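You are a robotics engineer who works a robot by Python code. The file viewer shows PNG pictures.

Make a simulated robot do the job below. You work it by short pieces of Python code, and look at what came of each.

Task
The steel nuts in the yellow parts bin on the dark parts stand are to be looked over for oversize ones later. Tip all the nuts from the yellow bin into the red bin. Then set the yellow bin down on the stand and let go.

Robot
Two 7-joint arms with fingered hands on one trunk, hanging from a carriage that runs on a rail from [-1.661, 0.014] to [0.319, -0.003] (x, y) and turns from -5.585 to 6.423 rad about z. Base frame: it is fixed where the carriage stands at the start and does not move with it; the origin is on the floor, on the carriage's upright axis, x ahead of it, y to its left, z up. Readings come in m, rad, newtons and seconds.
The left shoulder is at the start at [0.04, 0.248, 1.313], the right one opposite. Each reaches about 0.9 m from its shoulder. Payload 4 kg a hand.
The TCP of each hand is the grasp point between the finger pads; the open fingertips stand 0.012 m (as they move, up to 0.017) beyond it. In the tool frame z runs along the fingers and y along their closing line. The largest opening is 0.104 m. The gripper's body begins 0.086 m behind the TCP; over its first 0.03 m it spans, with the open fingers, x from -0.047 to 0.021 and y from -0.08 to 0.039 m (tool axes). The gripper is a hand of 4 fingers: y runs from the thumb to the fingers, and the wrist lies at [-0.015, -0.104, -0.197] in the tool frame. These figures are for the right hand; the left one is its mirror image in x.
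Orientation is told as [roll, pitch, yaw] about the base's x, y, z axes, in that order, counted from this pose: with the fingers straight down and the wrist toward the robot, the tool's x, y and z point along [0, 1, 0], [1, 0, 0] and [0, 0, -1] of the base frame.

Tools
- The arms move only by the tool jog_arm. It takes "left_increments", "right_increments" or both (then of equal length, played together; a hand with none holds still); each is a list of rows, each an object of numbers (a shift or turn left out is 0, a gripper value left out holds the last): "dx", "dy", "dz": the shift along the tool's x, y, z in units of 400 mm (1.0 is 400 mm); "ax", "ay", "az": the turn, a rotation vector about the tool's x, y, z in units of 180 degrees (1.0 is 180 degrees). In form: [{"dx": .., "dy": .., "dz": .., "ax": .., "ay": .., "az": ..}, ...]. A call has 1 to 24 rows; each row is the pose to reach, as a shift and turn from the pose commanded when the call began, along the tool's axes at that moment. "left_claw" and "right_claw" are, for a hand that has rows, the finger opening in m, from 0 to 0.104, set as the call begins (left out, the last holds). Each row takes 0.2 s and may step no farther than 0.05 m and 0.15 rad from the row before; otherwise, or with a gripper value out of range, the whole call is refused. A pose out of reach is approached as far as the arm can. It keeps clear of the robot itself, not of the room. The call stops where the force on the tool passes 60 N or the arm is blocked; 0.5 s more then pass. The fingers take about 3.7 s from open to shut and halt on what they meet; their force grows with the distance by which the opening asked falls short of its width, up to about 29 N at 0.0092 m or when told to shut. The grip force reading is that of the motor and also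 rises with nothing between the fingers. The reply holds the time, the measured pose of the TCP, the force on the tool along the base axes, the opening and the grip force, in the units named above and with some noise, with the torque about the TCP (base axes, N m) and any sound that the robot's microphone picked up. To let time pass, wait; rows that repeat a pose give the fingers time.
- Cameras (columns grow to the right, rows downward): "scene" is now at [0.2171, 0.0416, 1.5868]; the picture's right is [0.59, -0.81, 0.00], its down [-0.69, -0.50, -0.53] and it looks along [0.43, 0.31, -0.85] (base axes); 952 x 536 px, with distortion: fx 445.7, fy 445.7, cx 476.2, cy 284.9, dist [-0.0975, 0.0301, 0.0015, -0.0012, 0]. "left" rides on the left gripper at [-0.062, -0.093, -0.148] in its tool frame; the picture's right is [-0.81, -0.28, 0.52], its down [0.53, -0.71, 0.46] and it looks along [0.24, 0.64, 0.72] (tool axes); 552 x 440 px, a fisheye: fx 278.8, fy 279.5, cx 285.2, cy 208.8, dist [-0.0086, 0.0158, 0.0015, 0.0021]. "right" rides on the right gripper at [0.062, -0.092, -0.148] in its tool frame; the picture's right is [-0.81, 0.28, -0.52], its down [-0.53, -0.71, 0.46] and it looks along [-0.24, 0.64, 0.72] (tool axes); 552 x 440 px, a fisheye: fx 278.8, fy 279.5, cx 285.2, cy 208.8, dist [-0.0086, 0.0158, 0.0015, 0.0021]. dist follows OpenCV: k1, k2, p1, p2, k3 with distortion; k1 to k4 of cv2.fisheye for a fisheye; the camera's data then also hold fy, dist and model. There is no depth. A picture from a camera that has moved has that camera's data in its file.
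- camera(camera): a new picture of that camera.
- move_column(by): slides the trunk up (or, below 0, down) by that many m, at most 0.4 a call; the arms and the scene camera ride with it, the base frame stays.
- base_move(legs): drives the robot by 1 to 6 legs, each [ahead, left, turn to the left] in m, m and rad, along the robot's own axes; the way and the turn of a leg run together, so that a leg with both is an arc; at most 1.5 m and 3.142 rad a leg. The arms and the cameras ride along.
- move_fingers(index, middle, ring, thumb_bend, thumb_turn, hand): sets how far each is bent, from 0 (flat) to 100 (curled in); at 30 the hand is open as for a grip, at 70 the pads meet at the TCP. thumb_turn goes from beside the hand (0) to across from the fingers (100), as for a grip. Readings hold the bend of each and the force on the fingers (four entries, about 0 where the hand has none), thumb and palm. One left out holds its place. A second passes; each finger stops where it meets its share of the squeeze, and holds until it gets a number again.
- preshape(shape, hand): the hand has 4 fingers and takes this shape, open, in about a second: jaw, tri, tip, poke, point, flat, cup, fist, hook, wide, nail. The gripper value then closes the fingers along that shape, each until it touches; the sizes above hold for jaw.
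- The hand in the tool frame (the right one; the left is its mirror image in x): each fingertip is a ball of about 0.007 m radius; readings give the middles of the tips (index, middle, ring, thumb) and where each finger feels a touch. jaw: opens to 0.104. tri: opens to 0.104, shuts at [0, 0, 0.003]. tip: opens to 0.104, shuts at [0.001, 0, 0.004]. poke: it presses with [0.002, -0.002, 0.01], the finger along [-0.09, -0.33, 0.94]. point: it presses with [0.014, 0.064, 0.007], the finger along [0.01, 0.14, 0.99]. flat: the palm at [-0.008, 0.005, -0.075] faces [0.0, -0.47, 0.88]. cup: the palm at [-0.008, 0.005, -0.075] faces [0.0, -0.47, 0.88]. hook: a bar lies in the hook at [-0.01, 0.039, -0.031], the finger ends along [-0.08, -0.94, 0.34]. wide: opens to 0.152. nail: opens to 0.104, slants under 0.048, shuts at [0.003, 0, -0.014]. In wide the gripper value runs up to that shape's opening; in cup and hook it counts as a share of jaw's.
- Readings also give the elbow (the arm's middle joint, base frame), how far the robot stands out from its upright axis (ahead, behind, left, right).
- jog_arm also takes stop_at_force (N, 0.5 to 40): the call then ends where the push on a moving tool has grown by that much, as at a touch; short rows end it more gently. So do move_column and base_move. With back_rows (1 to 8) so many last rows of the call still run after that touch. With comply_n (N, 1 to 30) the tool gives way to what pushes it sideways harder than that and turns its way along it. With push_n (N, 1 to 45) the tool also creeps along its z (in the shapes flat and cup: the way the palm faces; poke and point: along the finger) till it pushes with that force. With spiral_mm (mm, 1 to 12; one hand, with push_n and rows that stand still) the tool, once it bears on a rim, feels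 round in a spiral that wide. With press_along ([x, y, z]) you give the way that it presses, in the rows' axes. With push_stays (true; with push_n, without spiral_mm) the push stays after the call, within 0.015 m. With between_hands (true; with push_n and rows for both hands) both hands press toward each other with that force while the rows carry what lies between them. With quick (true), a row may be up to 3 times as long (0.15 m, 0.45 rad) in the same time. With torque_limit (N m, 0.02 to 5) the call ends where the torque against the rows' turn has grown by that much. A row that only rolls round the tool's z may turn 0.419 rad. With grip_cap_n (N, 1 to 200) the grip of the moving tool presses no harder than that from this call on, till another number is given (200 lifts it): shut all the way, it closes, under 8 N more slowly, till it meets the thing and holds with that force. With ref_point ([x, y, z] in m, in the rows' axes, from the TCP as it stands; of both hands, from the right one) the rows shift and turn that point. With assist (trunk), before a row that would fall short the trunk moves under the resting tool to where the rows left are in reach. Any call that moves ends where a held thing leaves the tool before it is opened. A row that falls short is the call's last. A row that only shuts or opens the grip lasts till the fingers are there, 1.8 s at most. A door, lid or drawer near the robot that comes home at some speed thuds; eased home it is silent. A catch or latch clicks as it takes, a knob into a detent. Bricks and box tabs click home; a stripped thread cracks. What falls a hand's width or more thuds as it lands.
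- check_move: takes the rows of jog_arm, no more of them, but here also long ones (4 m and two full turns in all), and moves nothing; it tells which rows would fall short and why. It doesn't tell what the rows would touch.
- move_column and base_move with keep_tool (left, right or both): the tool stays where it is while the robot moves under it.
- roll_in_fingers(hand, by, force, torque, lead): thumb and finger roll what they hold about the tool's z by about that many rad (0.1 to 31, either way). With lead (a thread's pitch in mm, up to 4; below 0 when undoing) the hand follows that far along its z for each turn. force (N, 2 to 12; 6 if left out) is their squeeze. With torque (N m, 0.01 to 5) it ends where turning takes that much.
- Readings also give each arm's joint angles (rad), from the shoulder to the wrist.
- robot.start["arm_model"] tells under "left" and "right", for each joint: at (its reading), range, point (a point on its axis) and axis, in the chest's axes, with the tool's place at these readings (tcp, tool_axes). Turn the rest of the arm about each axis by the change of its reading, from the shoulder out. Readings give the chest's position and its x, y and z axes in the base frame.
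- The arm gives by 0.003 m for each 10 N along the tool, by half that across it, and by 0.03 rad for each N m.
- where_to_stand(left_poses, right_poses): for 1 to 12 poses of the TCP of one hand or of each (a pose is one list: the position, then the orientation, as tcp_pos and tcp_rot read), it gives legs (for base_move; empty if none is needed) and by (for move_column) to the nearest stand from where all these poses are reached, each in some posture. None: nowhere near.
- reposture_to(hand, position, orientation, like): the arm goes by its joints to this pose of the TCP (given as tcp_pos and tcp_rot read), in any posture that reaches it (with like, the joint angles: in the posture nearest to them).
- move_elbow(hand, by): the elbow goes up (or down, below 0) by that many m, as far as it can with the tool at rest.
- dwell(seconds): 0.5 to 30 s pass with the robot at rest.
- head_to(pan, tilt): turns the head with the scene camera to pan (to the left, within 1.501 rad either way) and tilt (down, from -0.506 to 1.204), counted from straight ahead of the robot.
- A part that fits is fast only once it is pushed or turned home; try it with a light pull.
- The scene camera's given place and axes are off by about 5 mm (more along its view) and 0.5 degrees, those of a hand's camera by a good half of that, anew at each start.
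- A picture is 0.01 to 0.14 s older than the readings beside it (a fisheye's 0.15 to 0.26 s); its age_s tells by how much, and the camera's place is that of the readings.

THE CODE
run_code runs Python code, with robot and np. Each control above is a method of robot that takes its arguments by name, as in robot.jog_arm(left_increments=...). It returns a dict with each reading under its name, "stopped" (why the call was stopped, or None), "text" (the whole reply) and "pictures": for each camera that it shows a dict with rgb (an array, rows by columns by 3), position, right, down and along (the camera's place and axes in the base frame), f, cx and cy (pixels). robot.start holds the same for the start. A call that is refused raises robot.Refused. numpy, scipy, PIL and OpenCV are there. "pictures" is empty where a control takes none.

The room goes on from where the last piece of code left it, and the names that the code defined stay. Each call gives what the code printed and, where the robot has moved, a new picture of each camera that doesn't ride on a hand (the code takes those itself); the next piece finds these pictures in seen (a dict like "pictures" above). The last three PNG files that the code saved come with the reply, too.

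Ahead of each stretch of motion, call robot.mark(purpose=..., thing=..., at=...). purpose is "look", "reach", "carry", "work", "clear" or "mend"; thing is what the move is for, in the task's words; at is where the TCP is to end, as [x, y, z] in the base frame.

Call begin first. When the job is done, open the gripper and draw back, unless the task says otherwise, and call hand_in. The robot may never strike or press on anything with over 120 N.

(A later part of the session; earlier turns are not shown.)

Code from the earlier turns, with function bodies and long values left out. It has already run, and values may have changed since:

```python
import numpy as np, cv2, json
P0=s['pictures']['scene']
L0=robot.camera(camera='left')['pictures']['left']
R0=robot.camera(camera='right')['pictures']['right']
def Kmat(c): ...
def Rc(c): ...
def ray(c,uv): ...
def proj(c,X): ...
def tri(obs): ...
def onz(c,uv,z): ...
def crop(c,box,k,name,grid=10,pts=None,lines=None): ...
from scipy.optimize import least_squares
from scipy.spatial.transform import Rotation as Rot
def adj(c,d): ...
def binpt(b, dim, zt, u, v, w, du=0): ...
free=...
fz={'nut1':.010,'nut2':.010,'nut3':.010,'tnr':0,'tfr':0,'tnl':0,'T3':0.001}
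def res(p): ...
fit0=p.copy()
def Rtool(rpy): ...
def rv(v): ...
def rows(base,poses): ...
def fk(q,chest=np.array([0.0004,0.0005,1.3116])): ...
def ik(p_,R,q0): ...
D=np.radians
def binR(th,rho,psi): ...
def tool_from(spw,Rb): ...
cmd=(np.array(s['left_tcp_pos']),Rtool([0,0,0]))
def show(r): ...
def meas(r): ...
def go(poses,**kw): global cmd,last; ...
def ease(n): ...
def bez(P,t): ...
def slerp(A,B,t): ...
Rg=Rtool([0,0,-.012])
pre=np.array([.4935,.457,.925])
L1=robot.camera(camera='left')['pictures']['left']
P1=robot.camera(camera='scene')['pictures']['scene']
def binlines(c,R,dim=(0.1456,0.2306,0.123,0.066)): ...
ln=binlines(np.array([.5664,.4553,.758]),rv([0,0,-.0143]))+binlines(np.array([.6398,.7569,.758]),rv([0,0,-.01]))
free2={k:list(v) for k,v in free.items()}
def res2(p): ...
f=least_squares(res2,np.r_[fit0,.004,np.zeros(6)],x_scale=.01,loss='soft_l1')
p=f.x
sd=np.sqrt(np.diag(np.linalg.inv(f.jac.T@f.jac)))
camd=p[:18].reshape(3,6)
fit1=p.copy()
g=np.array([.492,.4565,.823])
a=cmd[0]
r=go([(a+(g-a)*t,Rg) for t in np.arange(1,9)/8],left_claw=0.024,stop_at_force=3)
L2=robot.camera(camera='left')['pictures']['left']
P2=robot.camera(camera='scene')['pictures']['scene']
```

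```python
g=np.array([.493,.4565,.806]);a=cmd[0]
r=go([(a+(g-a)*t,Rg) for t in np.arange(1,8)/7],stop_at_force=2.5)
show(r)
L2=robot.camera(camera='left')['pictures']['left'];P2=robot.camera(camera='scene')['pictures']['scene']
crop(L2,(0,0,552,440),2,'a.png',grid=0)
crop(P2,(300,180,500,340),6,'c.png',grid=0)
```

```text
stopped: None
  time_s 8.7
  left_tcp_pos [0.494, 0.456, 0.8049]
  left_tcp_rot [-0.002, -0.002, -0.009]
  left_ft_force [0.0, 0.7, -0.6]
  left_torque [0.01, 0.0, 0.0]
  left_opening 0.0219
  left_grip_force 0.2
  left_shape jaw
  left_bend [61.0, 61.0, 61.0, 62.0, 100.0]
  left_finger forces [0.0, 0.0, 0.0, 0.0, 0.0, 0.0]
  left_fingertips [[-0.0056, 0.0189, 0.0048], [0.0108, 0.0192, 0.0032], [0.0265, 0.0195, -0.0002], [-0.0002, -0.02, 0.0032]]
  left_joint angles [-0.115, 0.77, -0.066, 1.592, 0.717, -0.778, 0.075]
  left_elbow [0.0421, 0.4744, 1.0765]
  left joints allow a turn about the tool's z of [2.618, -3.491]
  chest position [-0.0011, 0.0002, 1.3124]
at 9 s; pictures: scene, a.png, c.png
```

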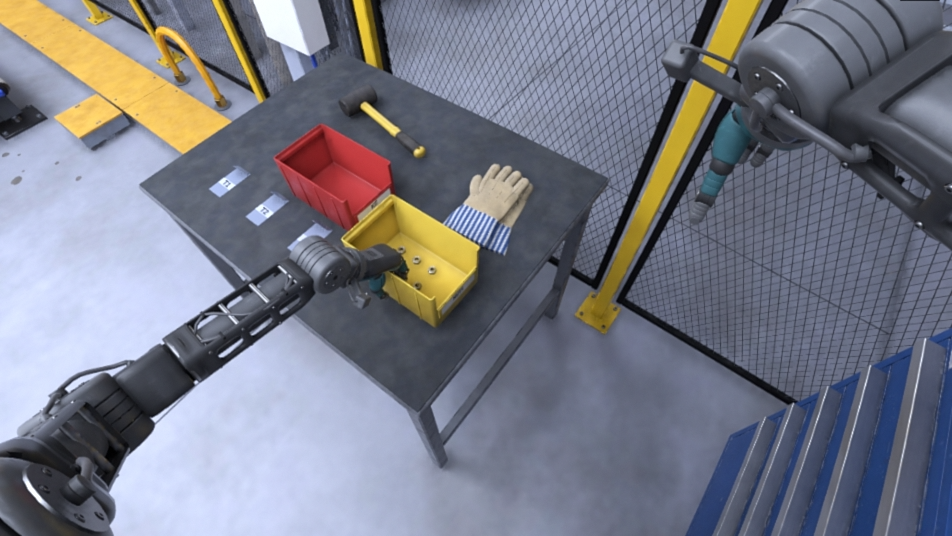

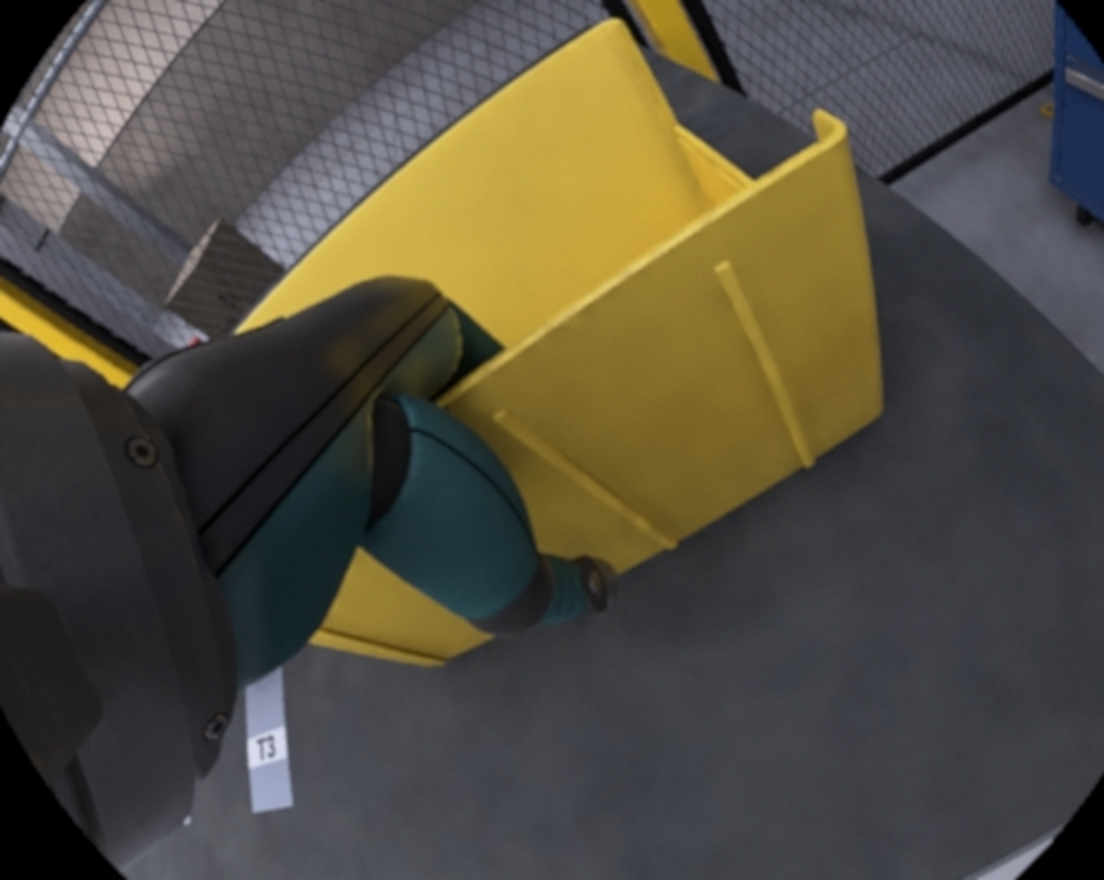

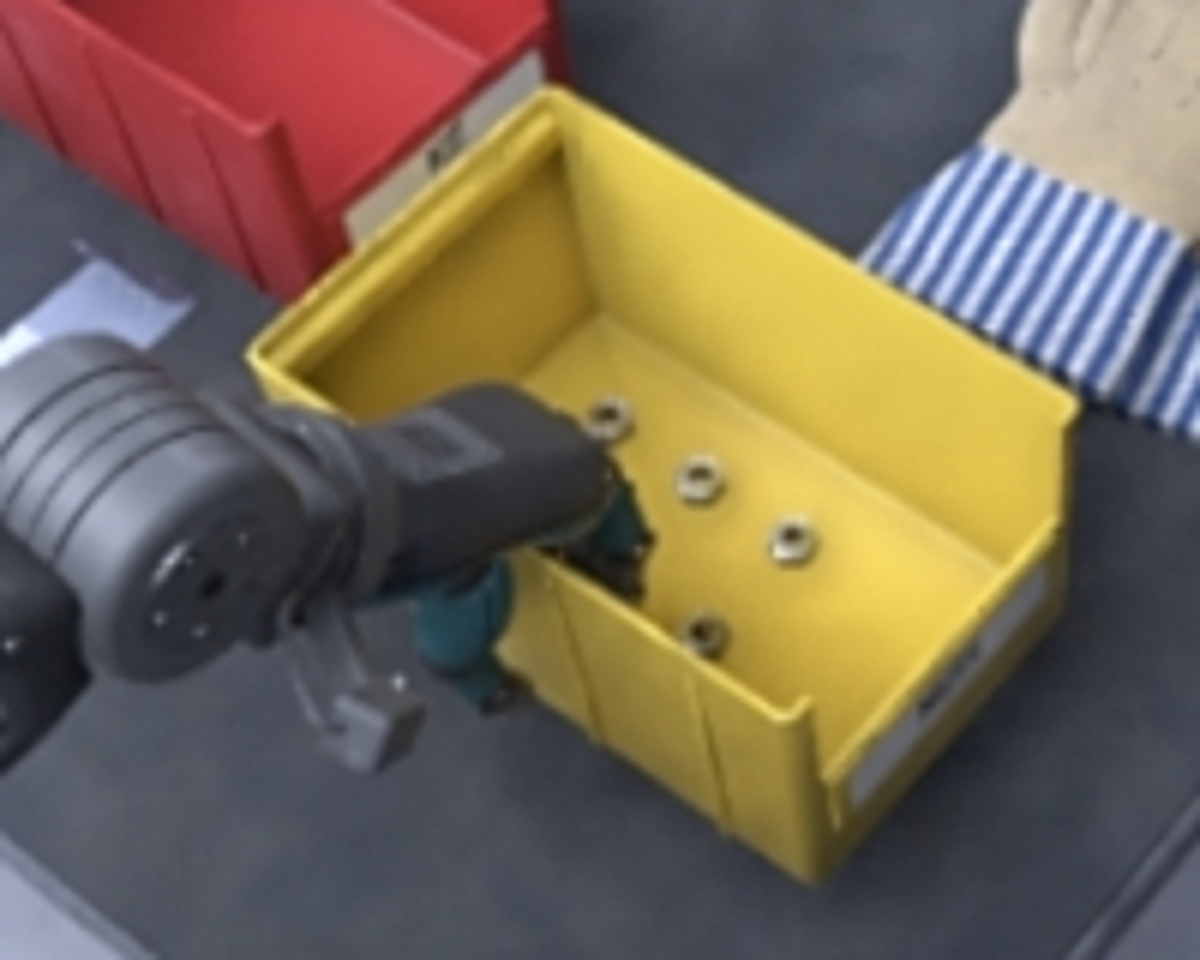

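```python
A,B=adj(L1,camd[1]),adj(L2,camd[1])
for n,u,v in(('flange',(439.5,193),(409.5,56.5)),('rib1',(343,277.5),(250,207)),('rib2',(407.5,238.5),(361.5,133)),('rib1b',(375,301),(337,272.5)),('rib2b',(420,274),(404,232.5)),('farc',(359.5,106),(307,9.5)),('lip',(378,144),(338.5,62.5))):
    print(n,tri([(A,u),(B,v)]))
crop(B,(0,0,552,440),2,'a.png',grid=0,lines=binlines(np.r_[fit1[23:25],fit1[18]],rv([0,0,fit1[25]]),fit1[19:23]))
```

```text
flange (array([0.5006, 0.3385, 0.8814]), [0.0001, 0.0001])
rib1 (array([0.489 , 0.4377, 0.8706]), [0.0008, 0.0008])
rib2 (array([0.4901, 0.3781, 0.868 ]), [0.0002, 0.0002])
rib1b (array([0.4894, 0.438 , 0.7627]), [0.0007, 0.0007])
rib2b (array([0.4928, 0.3786, 0.7527]), [0.0005, 0.0005])
farc (array([0.6358, 0.3375, 0.8826]), [0.0001, 0.0001])
lip (array([0.6269, 0.3389, 0.8265]), [0.0003, 0.0003])
at 9 s; pictures: a.png
```

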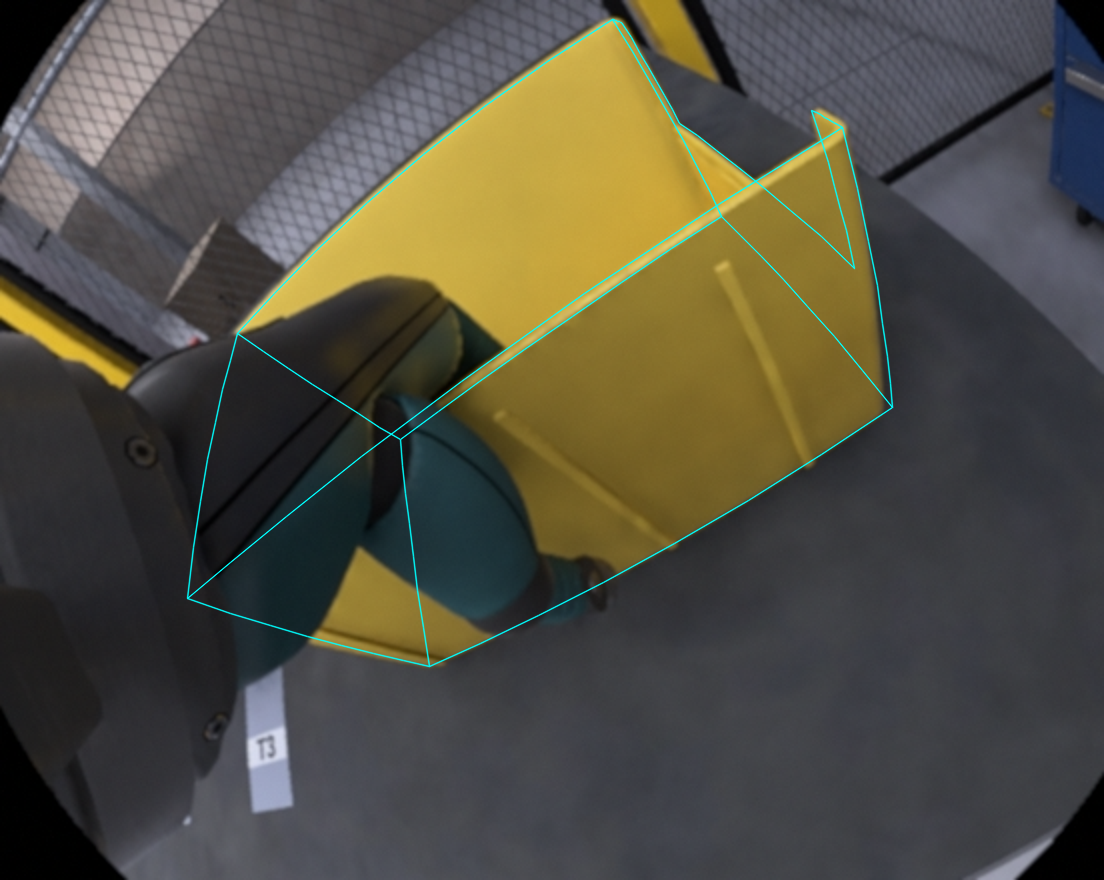

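```python
grasp=cmd
r=go([cmd]*3,left_claw=0.0)
show(r)
def look(n=None,box=(240,90,520,350)):
    global Lc,Pc,Rcam
    Lc=adj(robot.camera(camera='left')['pictures']['left'],camd[1]);Pc=adj(robot.camera(camera='scene')['pictures']['scene'],camd[0]);Rcam=adj(robot.camera(camera='right')['pictures']['right'],camd[2])
look()
Y0=(np.r_[fit1[23:25],.759],rv([0,0,fit1[25]]));Rd=(np.r_[fit1[26:28],.759],rv([0,0,fit1[28]]));dim=fit1[19:23]
crop(Lc,(0,0,552,440),2,'a.png',grid=0,lines=binlines(*Y0,dim))
```

```text
stopped: None
  time_s 10.9
  left_tcp_pos [0.4937, 0.4561, 0.8045]
  left_tcp_rot [0.001, -0.002, -0.017]
  left_ft_force [0.5, -1.9, 0.7]
  left_mean force [0.35, -0.23, 0.11]
  left_torque [0.0, -0.03, -0.1]
  left_opening 0.0002
  left_grip_force 28.9
  left_shape jaw
  left_bend [71.0, 71.0, 71.0, 69.0, 100.0]
  left_finger forces [14.0, 7.2, 6.0, 0.0, 27.2, 0.0]
  left_fingertips [[-0.0072, 0.0046, 0.0028], [0.0097, 0.0041, 0.0028], [0.0274, 0.0041, 0.0009], [-0.0001, -0.0076, 0.0017]]
  left_touch [[-0.0063, -0.0004, 0.0036], [0.0099, 0.0002, 0.003], [0.0287, -0.0008, 0.0], [0.0002, -0.0026, 0.002]]
  left_joint angles [-0.115, 0.773, -0.068, 1.59, 0.724, -0.775, 0.066]
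  left_elbow [0.0413, 0.4746, 1.0759]
  left joints allow a turn about the tool's z of [2.618, -3.491]
  chest position [-0.0012, 0.0, 1.3124]
at 11 s; pictures: scene, a.png
```

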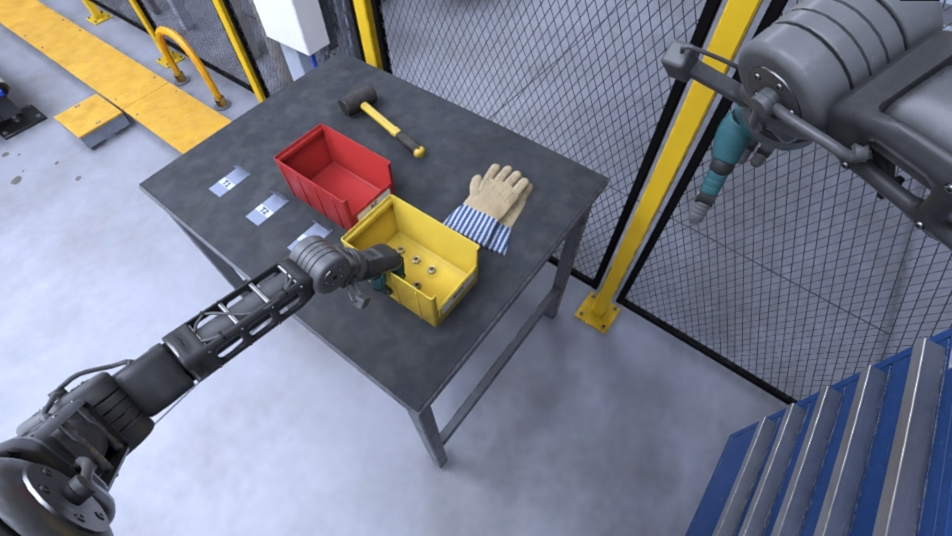

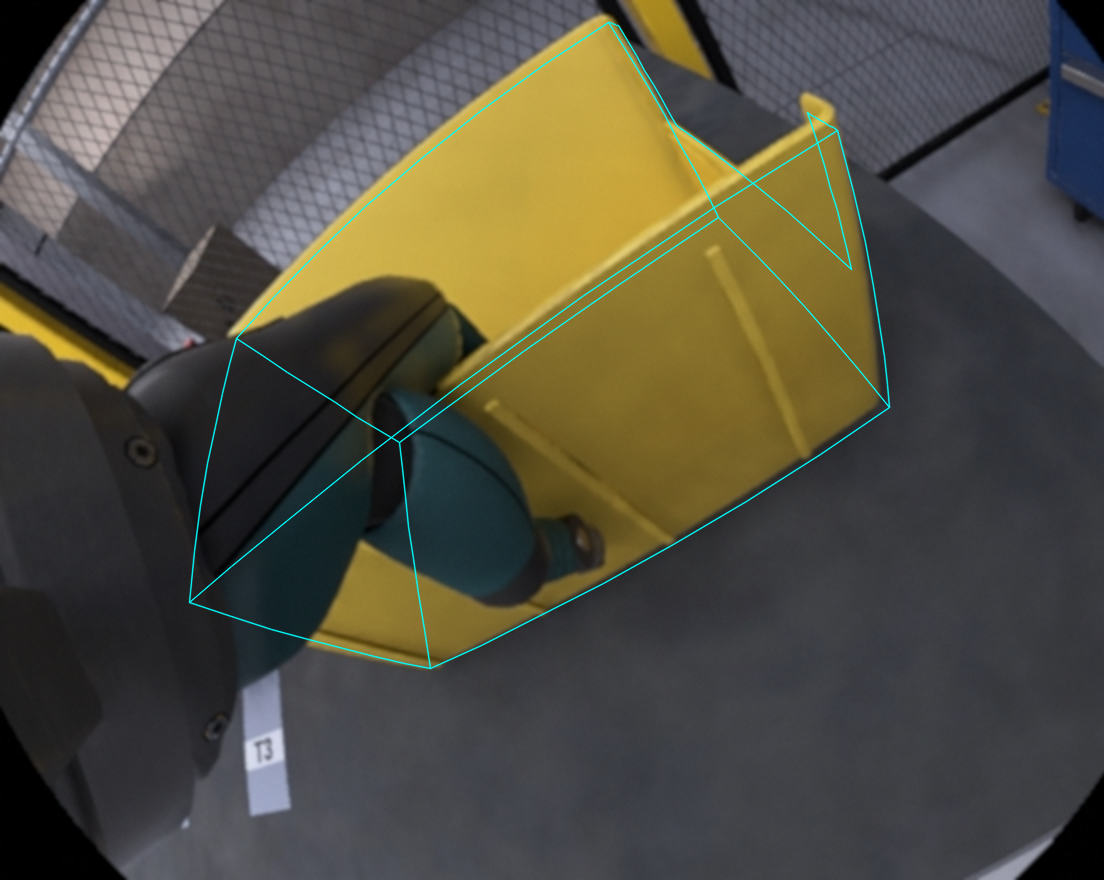

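```python
robot.mark(purpose='carry',thing='yellow bin',at=[.55,.82,1.05])
a=cmd[0]
r=go([(a+np.array([0.004,0,.08])*t,Rg) for t in ease(7)])
show(r);look()
def toB(tp,bp): return tp[1].T@(bp[0]-tp[0]),tp[1].T@bp[1]
def mul(tp,b): return tp[0]+tp[1]@b[0],tp[1]@b[1]
TB=toB(grasp,Y0)
ln=binlines(*mul(meas(r),TB),dim)
crop(Lc,(100,0,500,360),3,'a.png',grid=20,lines=ln)
crop(Pc,(300,150,500,340),6,'b.png',grid=10,lines=ln)
```

```text
stopped: None
  time_s 13.4
  left_tcp_pos [0.4967, 0.4554, 0.8875]
  left_tcp_rot [-0.004, 0.008, -0.012]
  left_ft_force [-0.4, 0.5, -3.6]
  left_torque [-0.06, 0.23, 0.02]
  left_opening 0.0002
  left_grip_force 28.8
  left_shape jaw
  left_bend [70.0, 71.0, 72.0, 69.0, 100.0]
  left_finger forces [18.4, 5.4, 4.0, 0.0, 26.7, 0.0]
  left_fingertips [[-0.0049, 0.0064, 0.0041], [0.0107, 0.0044, 0.0031], [0.0279, 0.0015, -0.0004], [-0.0014, -0.0071, 0.0022]]
  left_touch [[-0.0066, 0.0019, 0.0026], [0.0101, -0.0013, 0.0019], [0.0277, -0.0031, -0.0022], [0.0, -0.0025, 0.003]]
  left_joint angles [-0.134, 0.871, 0.023, 1.765, 0.778, -0.944, 0.148]
  left_elbow [0.0445, 0.4977, 1.0999]
  left joints allow a turn about the tool's z of [2.967, -3.84]
  chest position [-0.0013, 0.0001, 1.3124]
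at 13 s; pictures: scene, a.png, b.png
```

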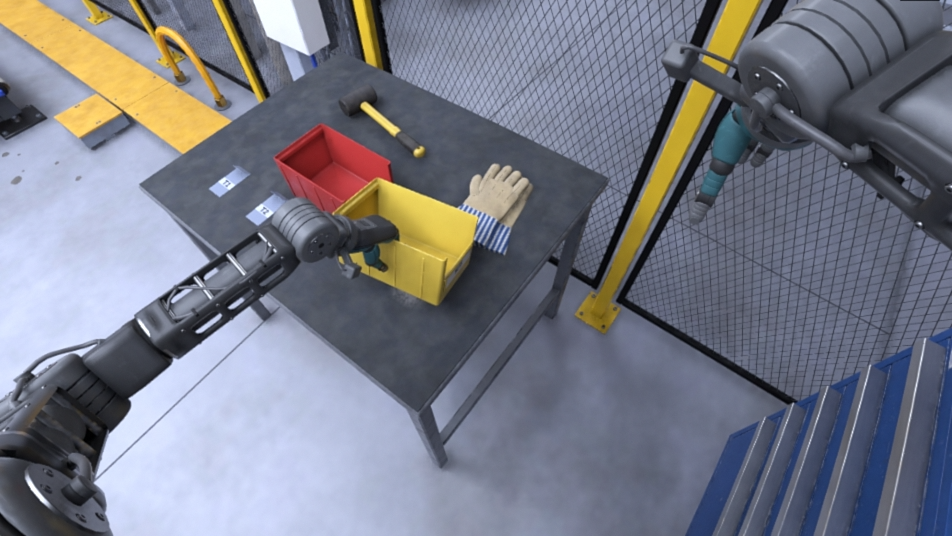

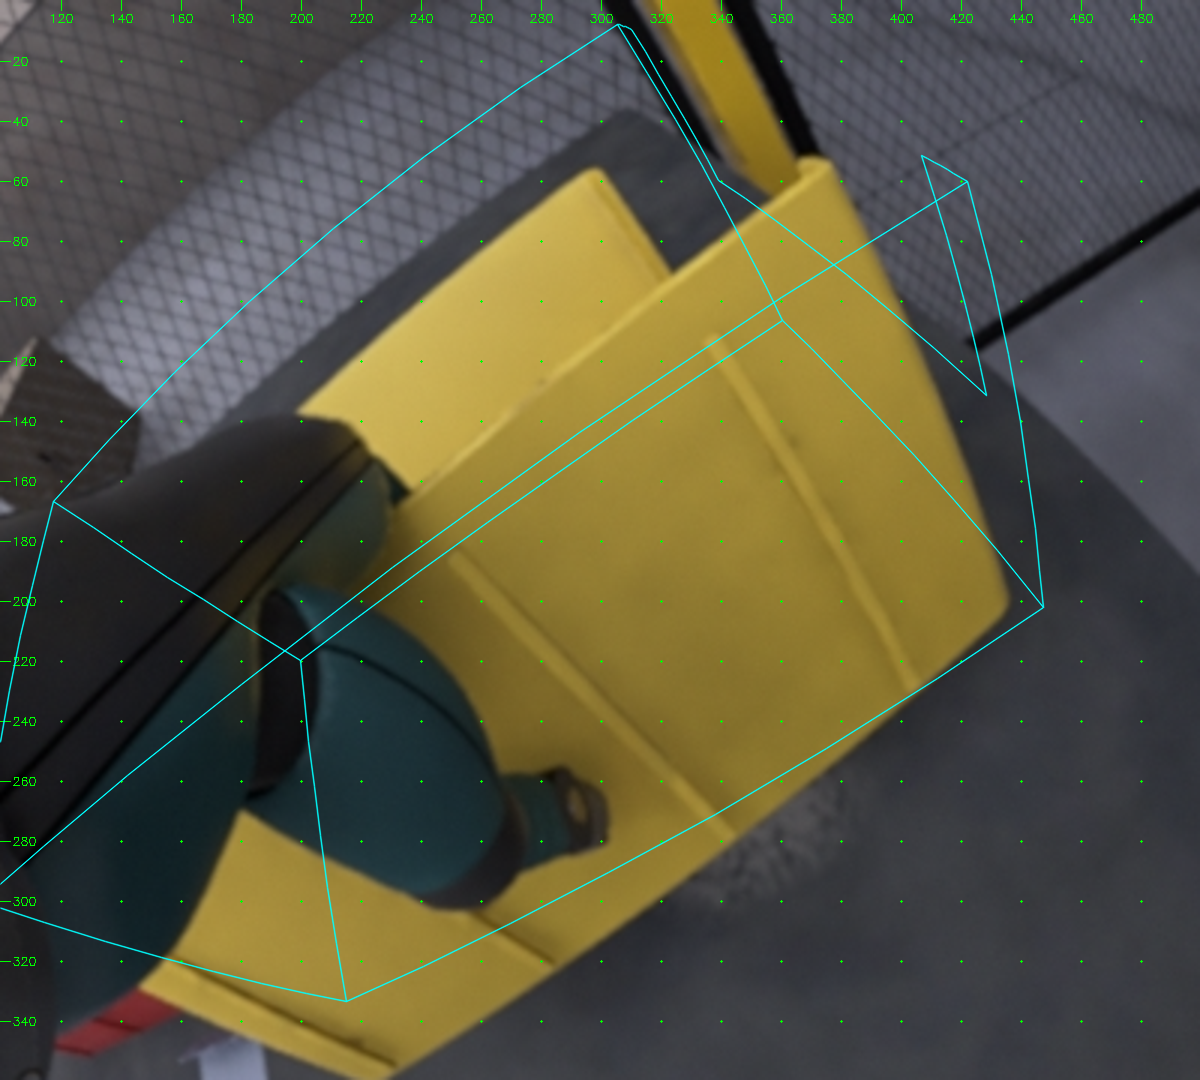

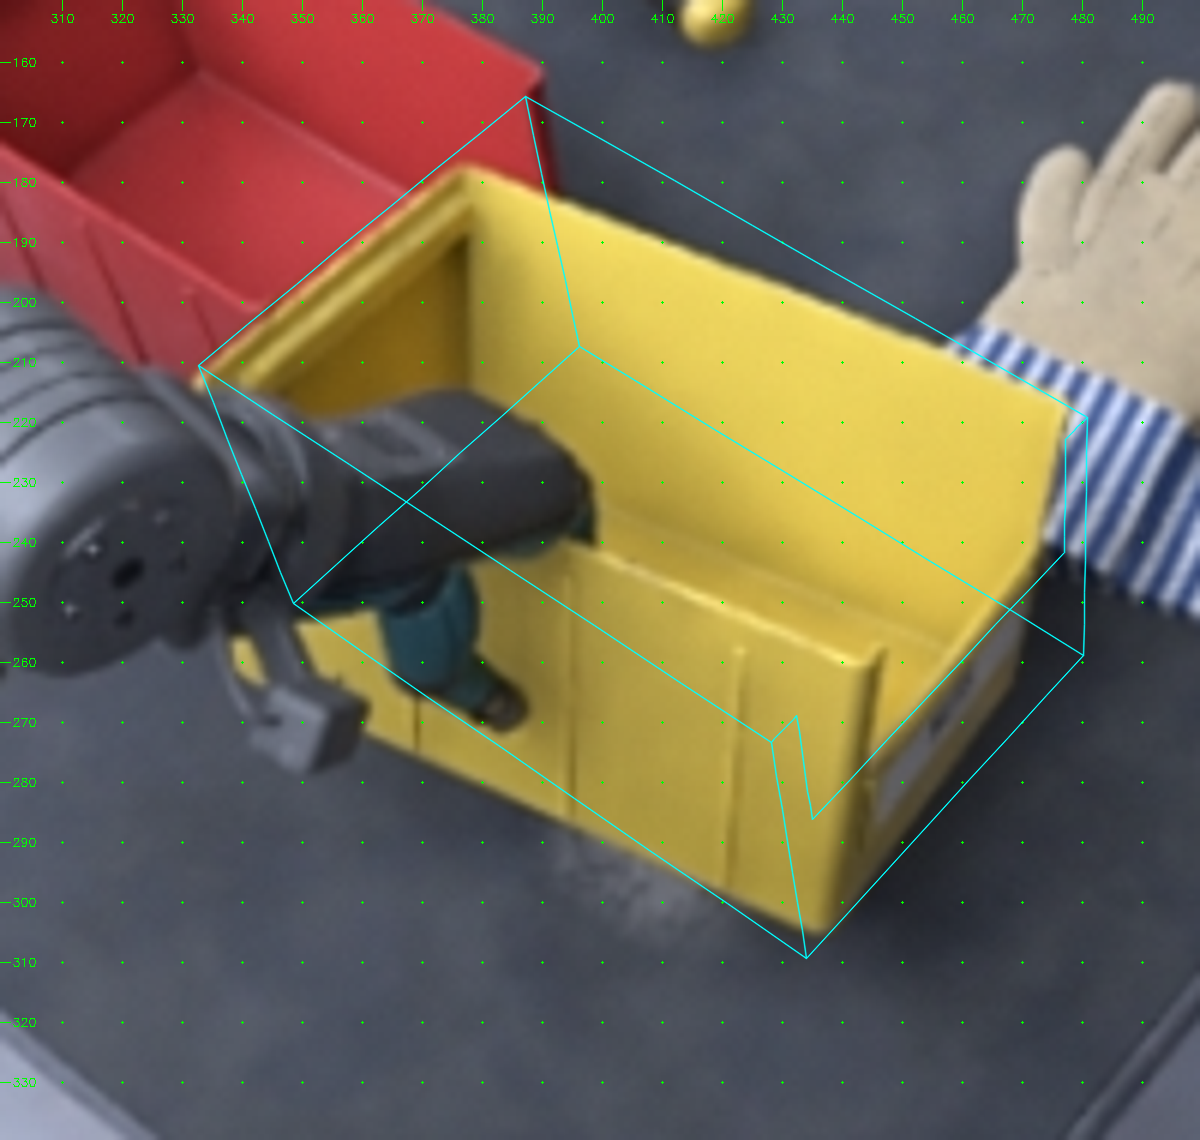

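```python
w_,l_,H,hl=dim[0]/2,dim[1]/2,dim[2],dim[3]
BP=dict(FFT=(w_,-l_,H),FNT=(-w_,-l_,H),BFT=(w_,l_,H),BNT=(-w_,l_,H),FNB=(-w_+.003,-l_+.003,0),BNB=(-w_+.003,l_-.003,0),FFB=(w_-.003,-l_+.003,0),BFB=(w_-.003,l_-.003,0),LF=(w_-.011,-l_,hl),LN=(-w_+.011,-l_,hl))
def onwall(c,uv):
    o=Y0[1].T@(c['position']-Y0[0]);d=Y0[1].T@ray(c,uv);return o+d*(-w_-.002-o[0])/d[0]
BP['r1']=onwall(B,(250,207));BP['r2']=onwall(B,(361.5,133));print(BP['r1'],BP['r2'])
def fitbin(obs,init):
    def rr(x):
        R=rv(x[3:])@init[1];c=init[0]+x[:3]
        return np.concatenate([proj(cam,c+R@np.array(BP[k]))[0]-uv for cam,k,uv in obs])
    f=least_squares(rr,np.zeros(6),x_scale=.01,loss='soft_l1');print('res',f.fun.round(1))
    return init[0]+f.x[:3],rv(f.x[3:])@init[1]
def rep(bp):
    print('bin',bp[0],'rpy',Rot.from_matrix(bp[1]).as_euler('xyz',degrees=True),'g in bin',bp[1].T@[0,0,-1])
    for k in BP: print('  ',k,(bp[0]+bp[1]@np.array(BP[k])).round(3))
    tb=toB(meas(last),bp);print('in-hand rot (tool axes, deg)',Rot.from_matrix(tb[1]@TB[1].T).as_rotvec(degrees=True),'tcp in bin',-tb[1].T@tb[0])
    return tb
bp=fitbin([(Pc,'BFT',(377,178)),(Pc,'BNT',(332,213.5)),(Pc,'FFT',(477,217)),(Pc,'FNT',(443.5,260.5)),(Pc,'FNB',(436,305)),(Lc,'FFT',(298,56)),(Lc,'FNT',(374,54)),(Lc,'FNB',(435.5,201)),(Lc,'r1',(251,185)),(Lc,'r2',(337,113.5))],mul(meas(r),TB))
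TB1=rep(bp)
ln=binlines(*bp,dim)
crop(Lc,(0,0,552,440),2,'a.png',grid=0,lines=ln)
crop(Rcam,(0,120,160,340),5,'b.png',grid=0)
```

```text
[-0.0751 -0.0169  0.1109] [-0.0751 -0.0771  0.1106]
res [ 0.8  0.   0.7 -0.7  1.   0.8 -0.8 -0.4  0.2  0.9 -4.5  3.2  1.   0.2 -0.3 -1.3 -1.2  1.1  0.7 -0.8]
bin [0.5516 0.4662 0.8175] rpy [ 1.7643 15.529  10.3985] g in bin [ 0.2677 -0.0297 -0.963 ]
   FFT [0.674 0.367 0.913]
   FNT [0.535 0.342 0.952]
   BFT [0.634 0.595 0.92 ]
   BNT [0.496 0.569 0.959]
   FNB [0.505 0.343 0.833]
   BNB [0.466 0.565 0.84 ]
   FFB [0.637 0.368 0.795]
   BFB [0.599 0.589 0.802]
   LF [0.649 0.365 0.863]
   LN [0.531 0.343 0.897]
   r1 [0.513 0.439 0.944]
   r2 [0.523 0.379 0.942]
in-hand rot (tool axes, deg) [ 15.1693   0.4452 -10.923 ] tcp in bin [-0.0726  0.0009  0.0525]
at 13 s; pictures: a.png, b.png
```

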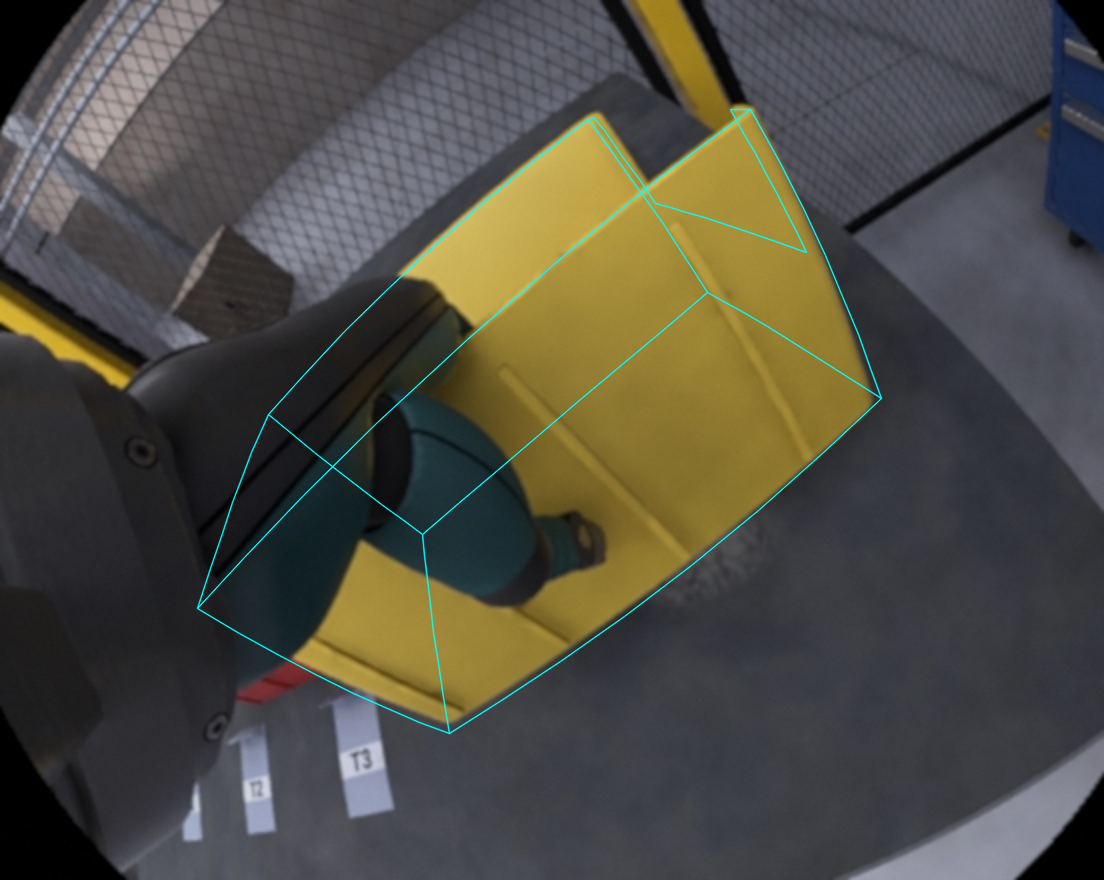

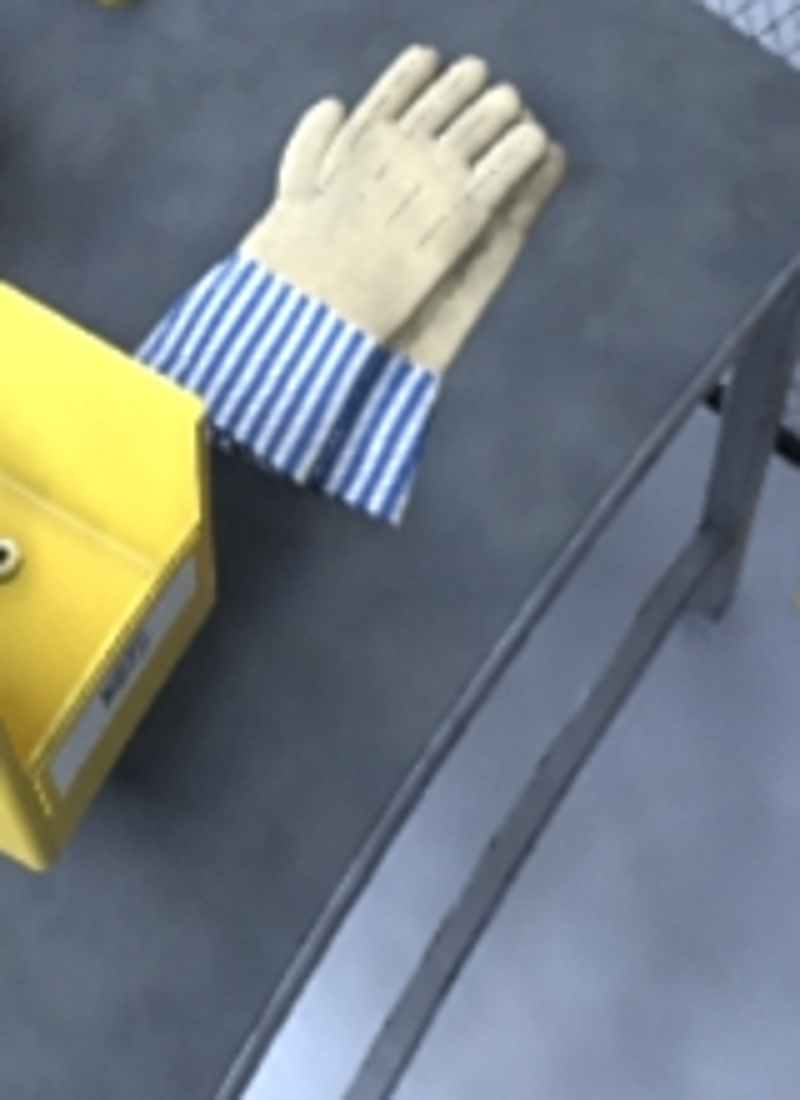

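```python
spout=np.array([w_-.008,-l_,hl])
def inhand(rotdeg,tcpb=(-.0726,.001,.0525)):
    R=rv(D(np.array(rotdeg,float)))@TB[1];return -R@np.array(tcpb),R
def toolfor(spw,Rb,tb):
    c=np.array(spw)-Rb@spout;Rt=Rb@tb[1].T;return c-Rt@tb[0],Rt
def surf():
    P=[]
    for x in np.linspace(-w_,w_,19):
        for y in np.linspace(-l_,l_,29): P.append((x,y,0))
        for z in np.linspace(0,H,16):
            P.append((x,l_,z))
            if z<=hl or abs(x)>w_-.012: P.append((x,-l_,z))
    for y in np.linspace(-l_,l_,29):
        for z in np.linspace(0,H,16): P+= [(w_,y,z),(-w_,y,z)]
    return np.array(P)
SF=surf()
from scipy.spatial import cKDTree
redT=cKDTree(Rd[0]+SF@Rd[1].T)
def clear(tp,tb):
    b=mul(tp,tb);X=b[0]+SF@b[1].T;return min(redT.query(X)[0].min(),X[:,2].min()-.759)
def steps(base,poses):
    o=[]
    for a,b in zip([base]+poses,poses): o.append((np.linalg.norm(a[0]-b[0]),Rot.from_matrix(a[1].T@b[1]).magnitude()))
    return np.array(o).max(0)
E=toolfor((.642,.775,.95),binR(72,28,-26),inhand((10,0,-2)))
a=cmd[0];path=[]
for t in ease(22):
    u=np.clip((t-.08)/.92,0,1)**1.5
    path.append((bez([a,a+[0.005,0.0,.17],[.54,.72,1.10],E[0]],t),slerp(cmd[1],E[1],u)))
print(E[0],steps(cmd,path))
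for tp in path:
    b=mul(tp,TB1)
    print(tp[0].round(3),'spout',(b[0]+b[1]@spout).round(3),'g',(b[1].T@[0,0,-1]).round(2),[round(clear(tp,x),3) for x in(TB1,inhand((0,0,10)),inhand((25,10,0)),inhand((25,-10,0)))])
print(robot.check_move(left_increments=rows(cmd,path))['text'])
print(robot.check_move(left_increments=rows(cmd,path[1::2]+[toolfor((.642,.80,.91),binR(th,28,-26),inhand((x,0,3))) for th,x in((90,5),(110,0),(125,-5),(140,-10))]))['text'])
```

```text
[0.5728 0.8396 1.1043] [0.0303 0.0922]
[0.497 0.457 0.899] spout [0.652 0.367 0.875] g [ 0.26 -0.03 -0.97] [np.float64(0.045), np.float64(0.078), np.float64(0.012), np.float64(0.013)]
[0.498 0.459 0.914] spout [0.653 0.369 0.89 ] g [ 0.26 -0.03 -0.97] [np.float64(0.044), np.float64(0.076), np.float64(0.027), np.float64(0.028)]
[0.499 0.463 0.93 ] spout [0.654 0.373 0.906] g [ 0.26 -0.03 -0.97] [np.float64(0.045), np.float64(0.072), np.float64(0.044), np.float64(0.044)]
[0.501 0.47  0.948] spout [0.655 0.379 0.922] g [ 0.26 -0.05 -0.96] [np.float64(0.038), np.float64(0.066), np.float64(0.046), np.float64(0.063)]
[0.503 0.48  0.966] spout [0.656 0.388 0.937] g [ 0.26 -0.07 -0.96] [np.float64(0.03), np.float64(0.064), np.float64(0.04), np.float64(0.055)]
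[0.505 0.493 0.984] spout [0.657 0.399 0.951] g [ 0.26 -0.11 -0.96] [np.float64(0.038), np.float64(0.069), np.float64(0.046), np.float64(0.043)]
[0.508 0.509 1.001] spout [0.658 0.415 0.963] g [ 0.26 -0.15 -0.95] [np.float64(0.058), np.float64(0.081), np.float64(0.061), np.float64(0.032)]
[0.512 0.529 1.017] spout [0.659 0.433 0.973] g [ 0.26 -0.2  -0.94] [np.float64(0.076), np.float64(0.098), np.float64(0.074), np.float64(0.042)]
[0.515 0.551 1.032] spout [0.66  0.455 0.981] g [ 0.26 -0.26 -0.93] [np.float64(0.091), np.float64(0.11), np.float64(0.081), np.float64(0.061)]
[0.52  0.576 1.045] spout [0.661 0.479 0.987] g [ 0.26 -0.32 -0.91] [np.float64(0.1), np.float64(0.12), np.float64(0.083), np.float64(0.075)]
[0.524 0.603 1.057] spout [0.662 0.506 0.99 ] g [ 0.26 -0.39 -0.88] [np.float64(0.098), np.float64(0.123), np.float64(0.077), np.float64(0.083)]
[0.529 0.631 1.068] spout [0.663 0.535 0.992] g [ 0.27 -0.46 -0.85] [np.float64(0.091), np.float64(0.118), np.float64(0.063), np.float64(0.083)]
[0.535 0.66  1.076] spout [0.663 0.566 0.991] g [ 0.27 -0.53 -0.81] [np.float64(0.08), np.float64(0.105), np.float64(0.043), np.float64(0.076)]
[0.54  0.688 1.084] spout [0.664 0.597 0.989] g [ 0.28 -0.59 -0.76] [np.float64(0.072), np.float64(0.086), np.float64(0.042), np.float64(0.062)]
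[0.545 0.715 1.09 ] spout [0.665 0.627 0.986] g [ 0.28 -0.66 -0.7 ] [np.float64(0.077), np.float64(0.07), np.float64(0.047), np.float64(0.054)]
[0.55  0.74  1.094] spout [0.665 0.658 0.982] g [ 0.29 -0.71 -0.64] [np.float64(0.076), np.float64(0.068), np.float64(0.05), np.float64(0.057)]
[0.555 0.764 1.098] spout [0.666 0.687 0.977] g [ 0.3  -0.76 -0.57] [np.float64(0.075), np.float64(0.066), np.float64(0.054), np.float64(0.056)]
[0.559 0.785 1.1  ] spout [0.666 0.713 0.972] g [ 0.31 -0.81 -0.51] [np.float64(0.074), np.float64(0.063), np.float64(0.058), np.float64(0.056)]
[0.564 0.803 1.102] spout [0.666 0.738 0.968] g [ 0.32 -0.84 -0.44] [np.float64(0.073), np.float64(0.061), np.float64(0.053), np.float64(0.056)]
[0.567 0.818 1.103] spout [0.667 0.759 0.964] g [ 0.32 -0.87 -0.38] [np.float64(0.072), np.float64(0.06), np.float64(0.042), np.float64(0.057)]
[0.57  0.83  1.104] spout [0.667 0.777 0.96 ] g [ 0.33 -0.89 -0.32] [np.float64(0.06), np.float64(0.059), np.float64(0.044), np.float64(0.05)]
[0.573 0.84  1.104] spout [0.667 0.792 0.958] g [ 0.34 -0.9  -0.28] [np.float64(0.055), np.float64(0.058), np.float64(0.047), np.float64(0.04)]
every row is in reach
left fingertips at the last pose, as now bent (base frame): [[0.577, 0.84, 1.096], [0.583, 0.844, 1.11], [0.588, 0.846, 1.127], [0.567, 0.843, 1.105]]
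left hand would fall short: row 15 (row 15: the arm is stretched; short by 0.012 m and 0.087 rad; the last pose is in reach with the trunk moved by -0.15 m; with assist the robot looks for a place from which the rows are in reach)
left fingertips at the last pose, as now bent (base frame): [[0.582, 0.688, 1.029], [0.588, 0.675, 1.038], [0.593, 0.66, 1.045], [0.573, 0.678, 1.032]]
at 13 s; pictures: scene
```

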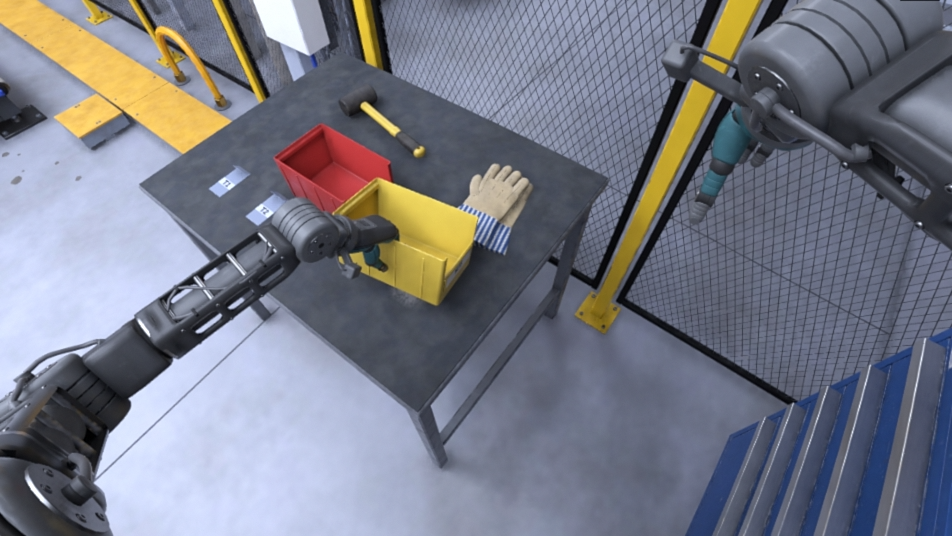

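```python
a=cmd[0];path=[]
for t in ease(22):
    u=np.clip((t-.08)/.92,0,1)**1.5
    path.append((bez([a,a+[0.005,-0.01,.20],[.54,.72,1.11],E[0]],t),slerp(cmd[1],E[1],u)))
robot.mark(purpose='carry',thing='yellow bin',at=E[0].round(3).tolist())
r=go(path);print(r['text']);look()
ln=binlines(*mul(meas(r),inhand((10,0,-2))),dim)
crop(Lc,(100,0,552,400),3,'a.png',grid=20,lines=ln)
crop(Pc,(210,20,410,230),6,'b.png',grid=10,lines=ln)
```

```text
time_s: 18.1
left_tcp_pos: [0.5728, 0.8402, 1.1044]
left_tcp_rot: [1.136, 0.427, -0.324]
left_ft_force: [0.0, -0.3, -4.0]
left_torque: [-0.04, 0.26, 0.0]
left_opening: 0.0002
left_grip_force: 29.7
left_shape: jaw
left_bend: [71.0, 70.0, 70.0, 70.0, 100.0]
left_finger forces: [13.9, 6.6, 9.3, 0.0, 27.8, 0.0]
left_fingertips: [[-0.0052, 0.0041, 0.0045], [0.0095, 0.0052, 0.0041], [0.0272, 0.0068, 0.0008], [0.0006, -0.0067, 0.0018]]
left_touch: [[-0.0057, -0.0002, 0.0025], [0.0107, 0.0013, 0.0031], [0.027, 0.0011, -0.0001], [0.0016, -0.0035, 0.0036]]
left_joint angles: [0.649, 1.141, -0.342, 1.009, 0.665, -0.766, -1.166]
left_elbow: [0.1509, 0.5389, 1.2135]
right_tcp_pos: [0.6434, 0.0326, 1.246]
right_tcp_rot: [0.001, 0.0, 0.0]
right_ft_force: [0.6, -1.3, -0.5]
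right_torque: [0.03, 0.01, 0.01]
right_opening: 0.1039
right_grip_force: 0.1
right_shape: jaw
right_bend: [30.0, 30.0, 30.0, 30.0, 97.0]
right_finger forces: [0.0, 0.1, 0.0, 0.0, 0.1, 0.0]
right_fingertips: [[0.0064, 0.0574, 0.0031], [-0.0115, 0.059, 0.0036], [-0.0277, 0.0589, -0.0002], [0.0006, -0.0582, 0.0019]]
right_joint angles: [2.0, 0.168, -1.819, 1.274, -1.7, 1.241, -1.988]
right_elbow: [0.3368, -0.2731, 1.4405]
left joints allow a turn about the tool's z of: [0.873, -1.222]
trunk travel left (down, up): [-0.435, 0.328]
robot x, y, heading: [0.0012, -0.0014, -0.001]
stands out: [0.719, 0.094, 0.858, 0.349]
chest position: [-0.0015, 0.0, 1.3124]
chest axes: [[1.0, 0.0, -0.0004], [0.0, 1.0, -0.0003], [0.0004, 0.0003, 1.0]]
head pan, tilt: [0.63, 1.012]
at 18 s; pictures: scene, a.png, b.png
```

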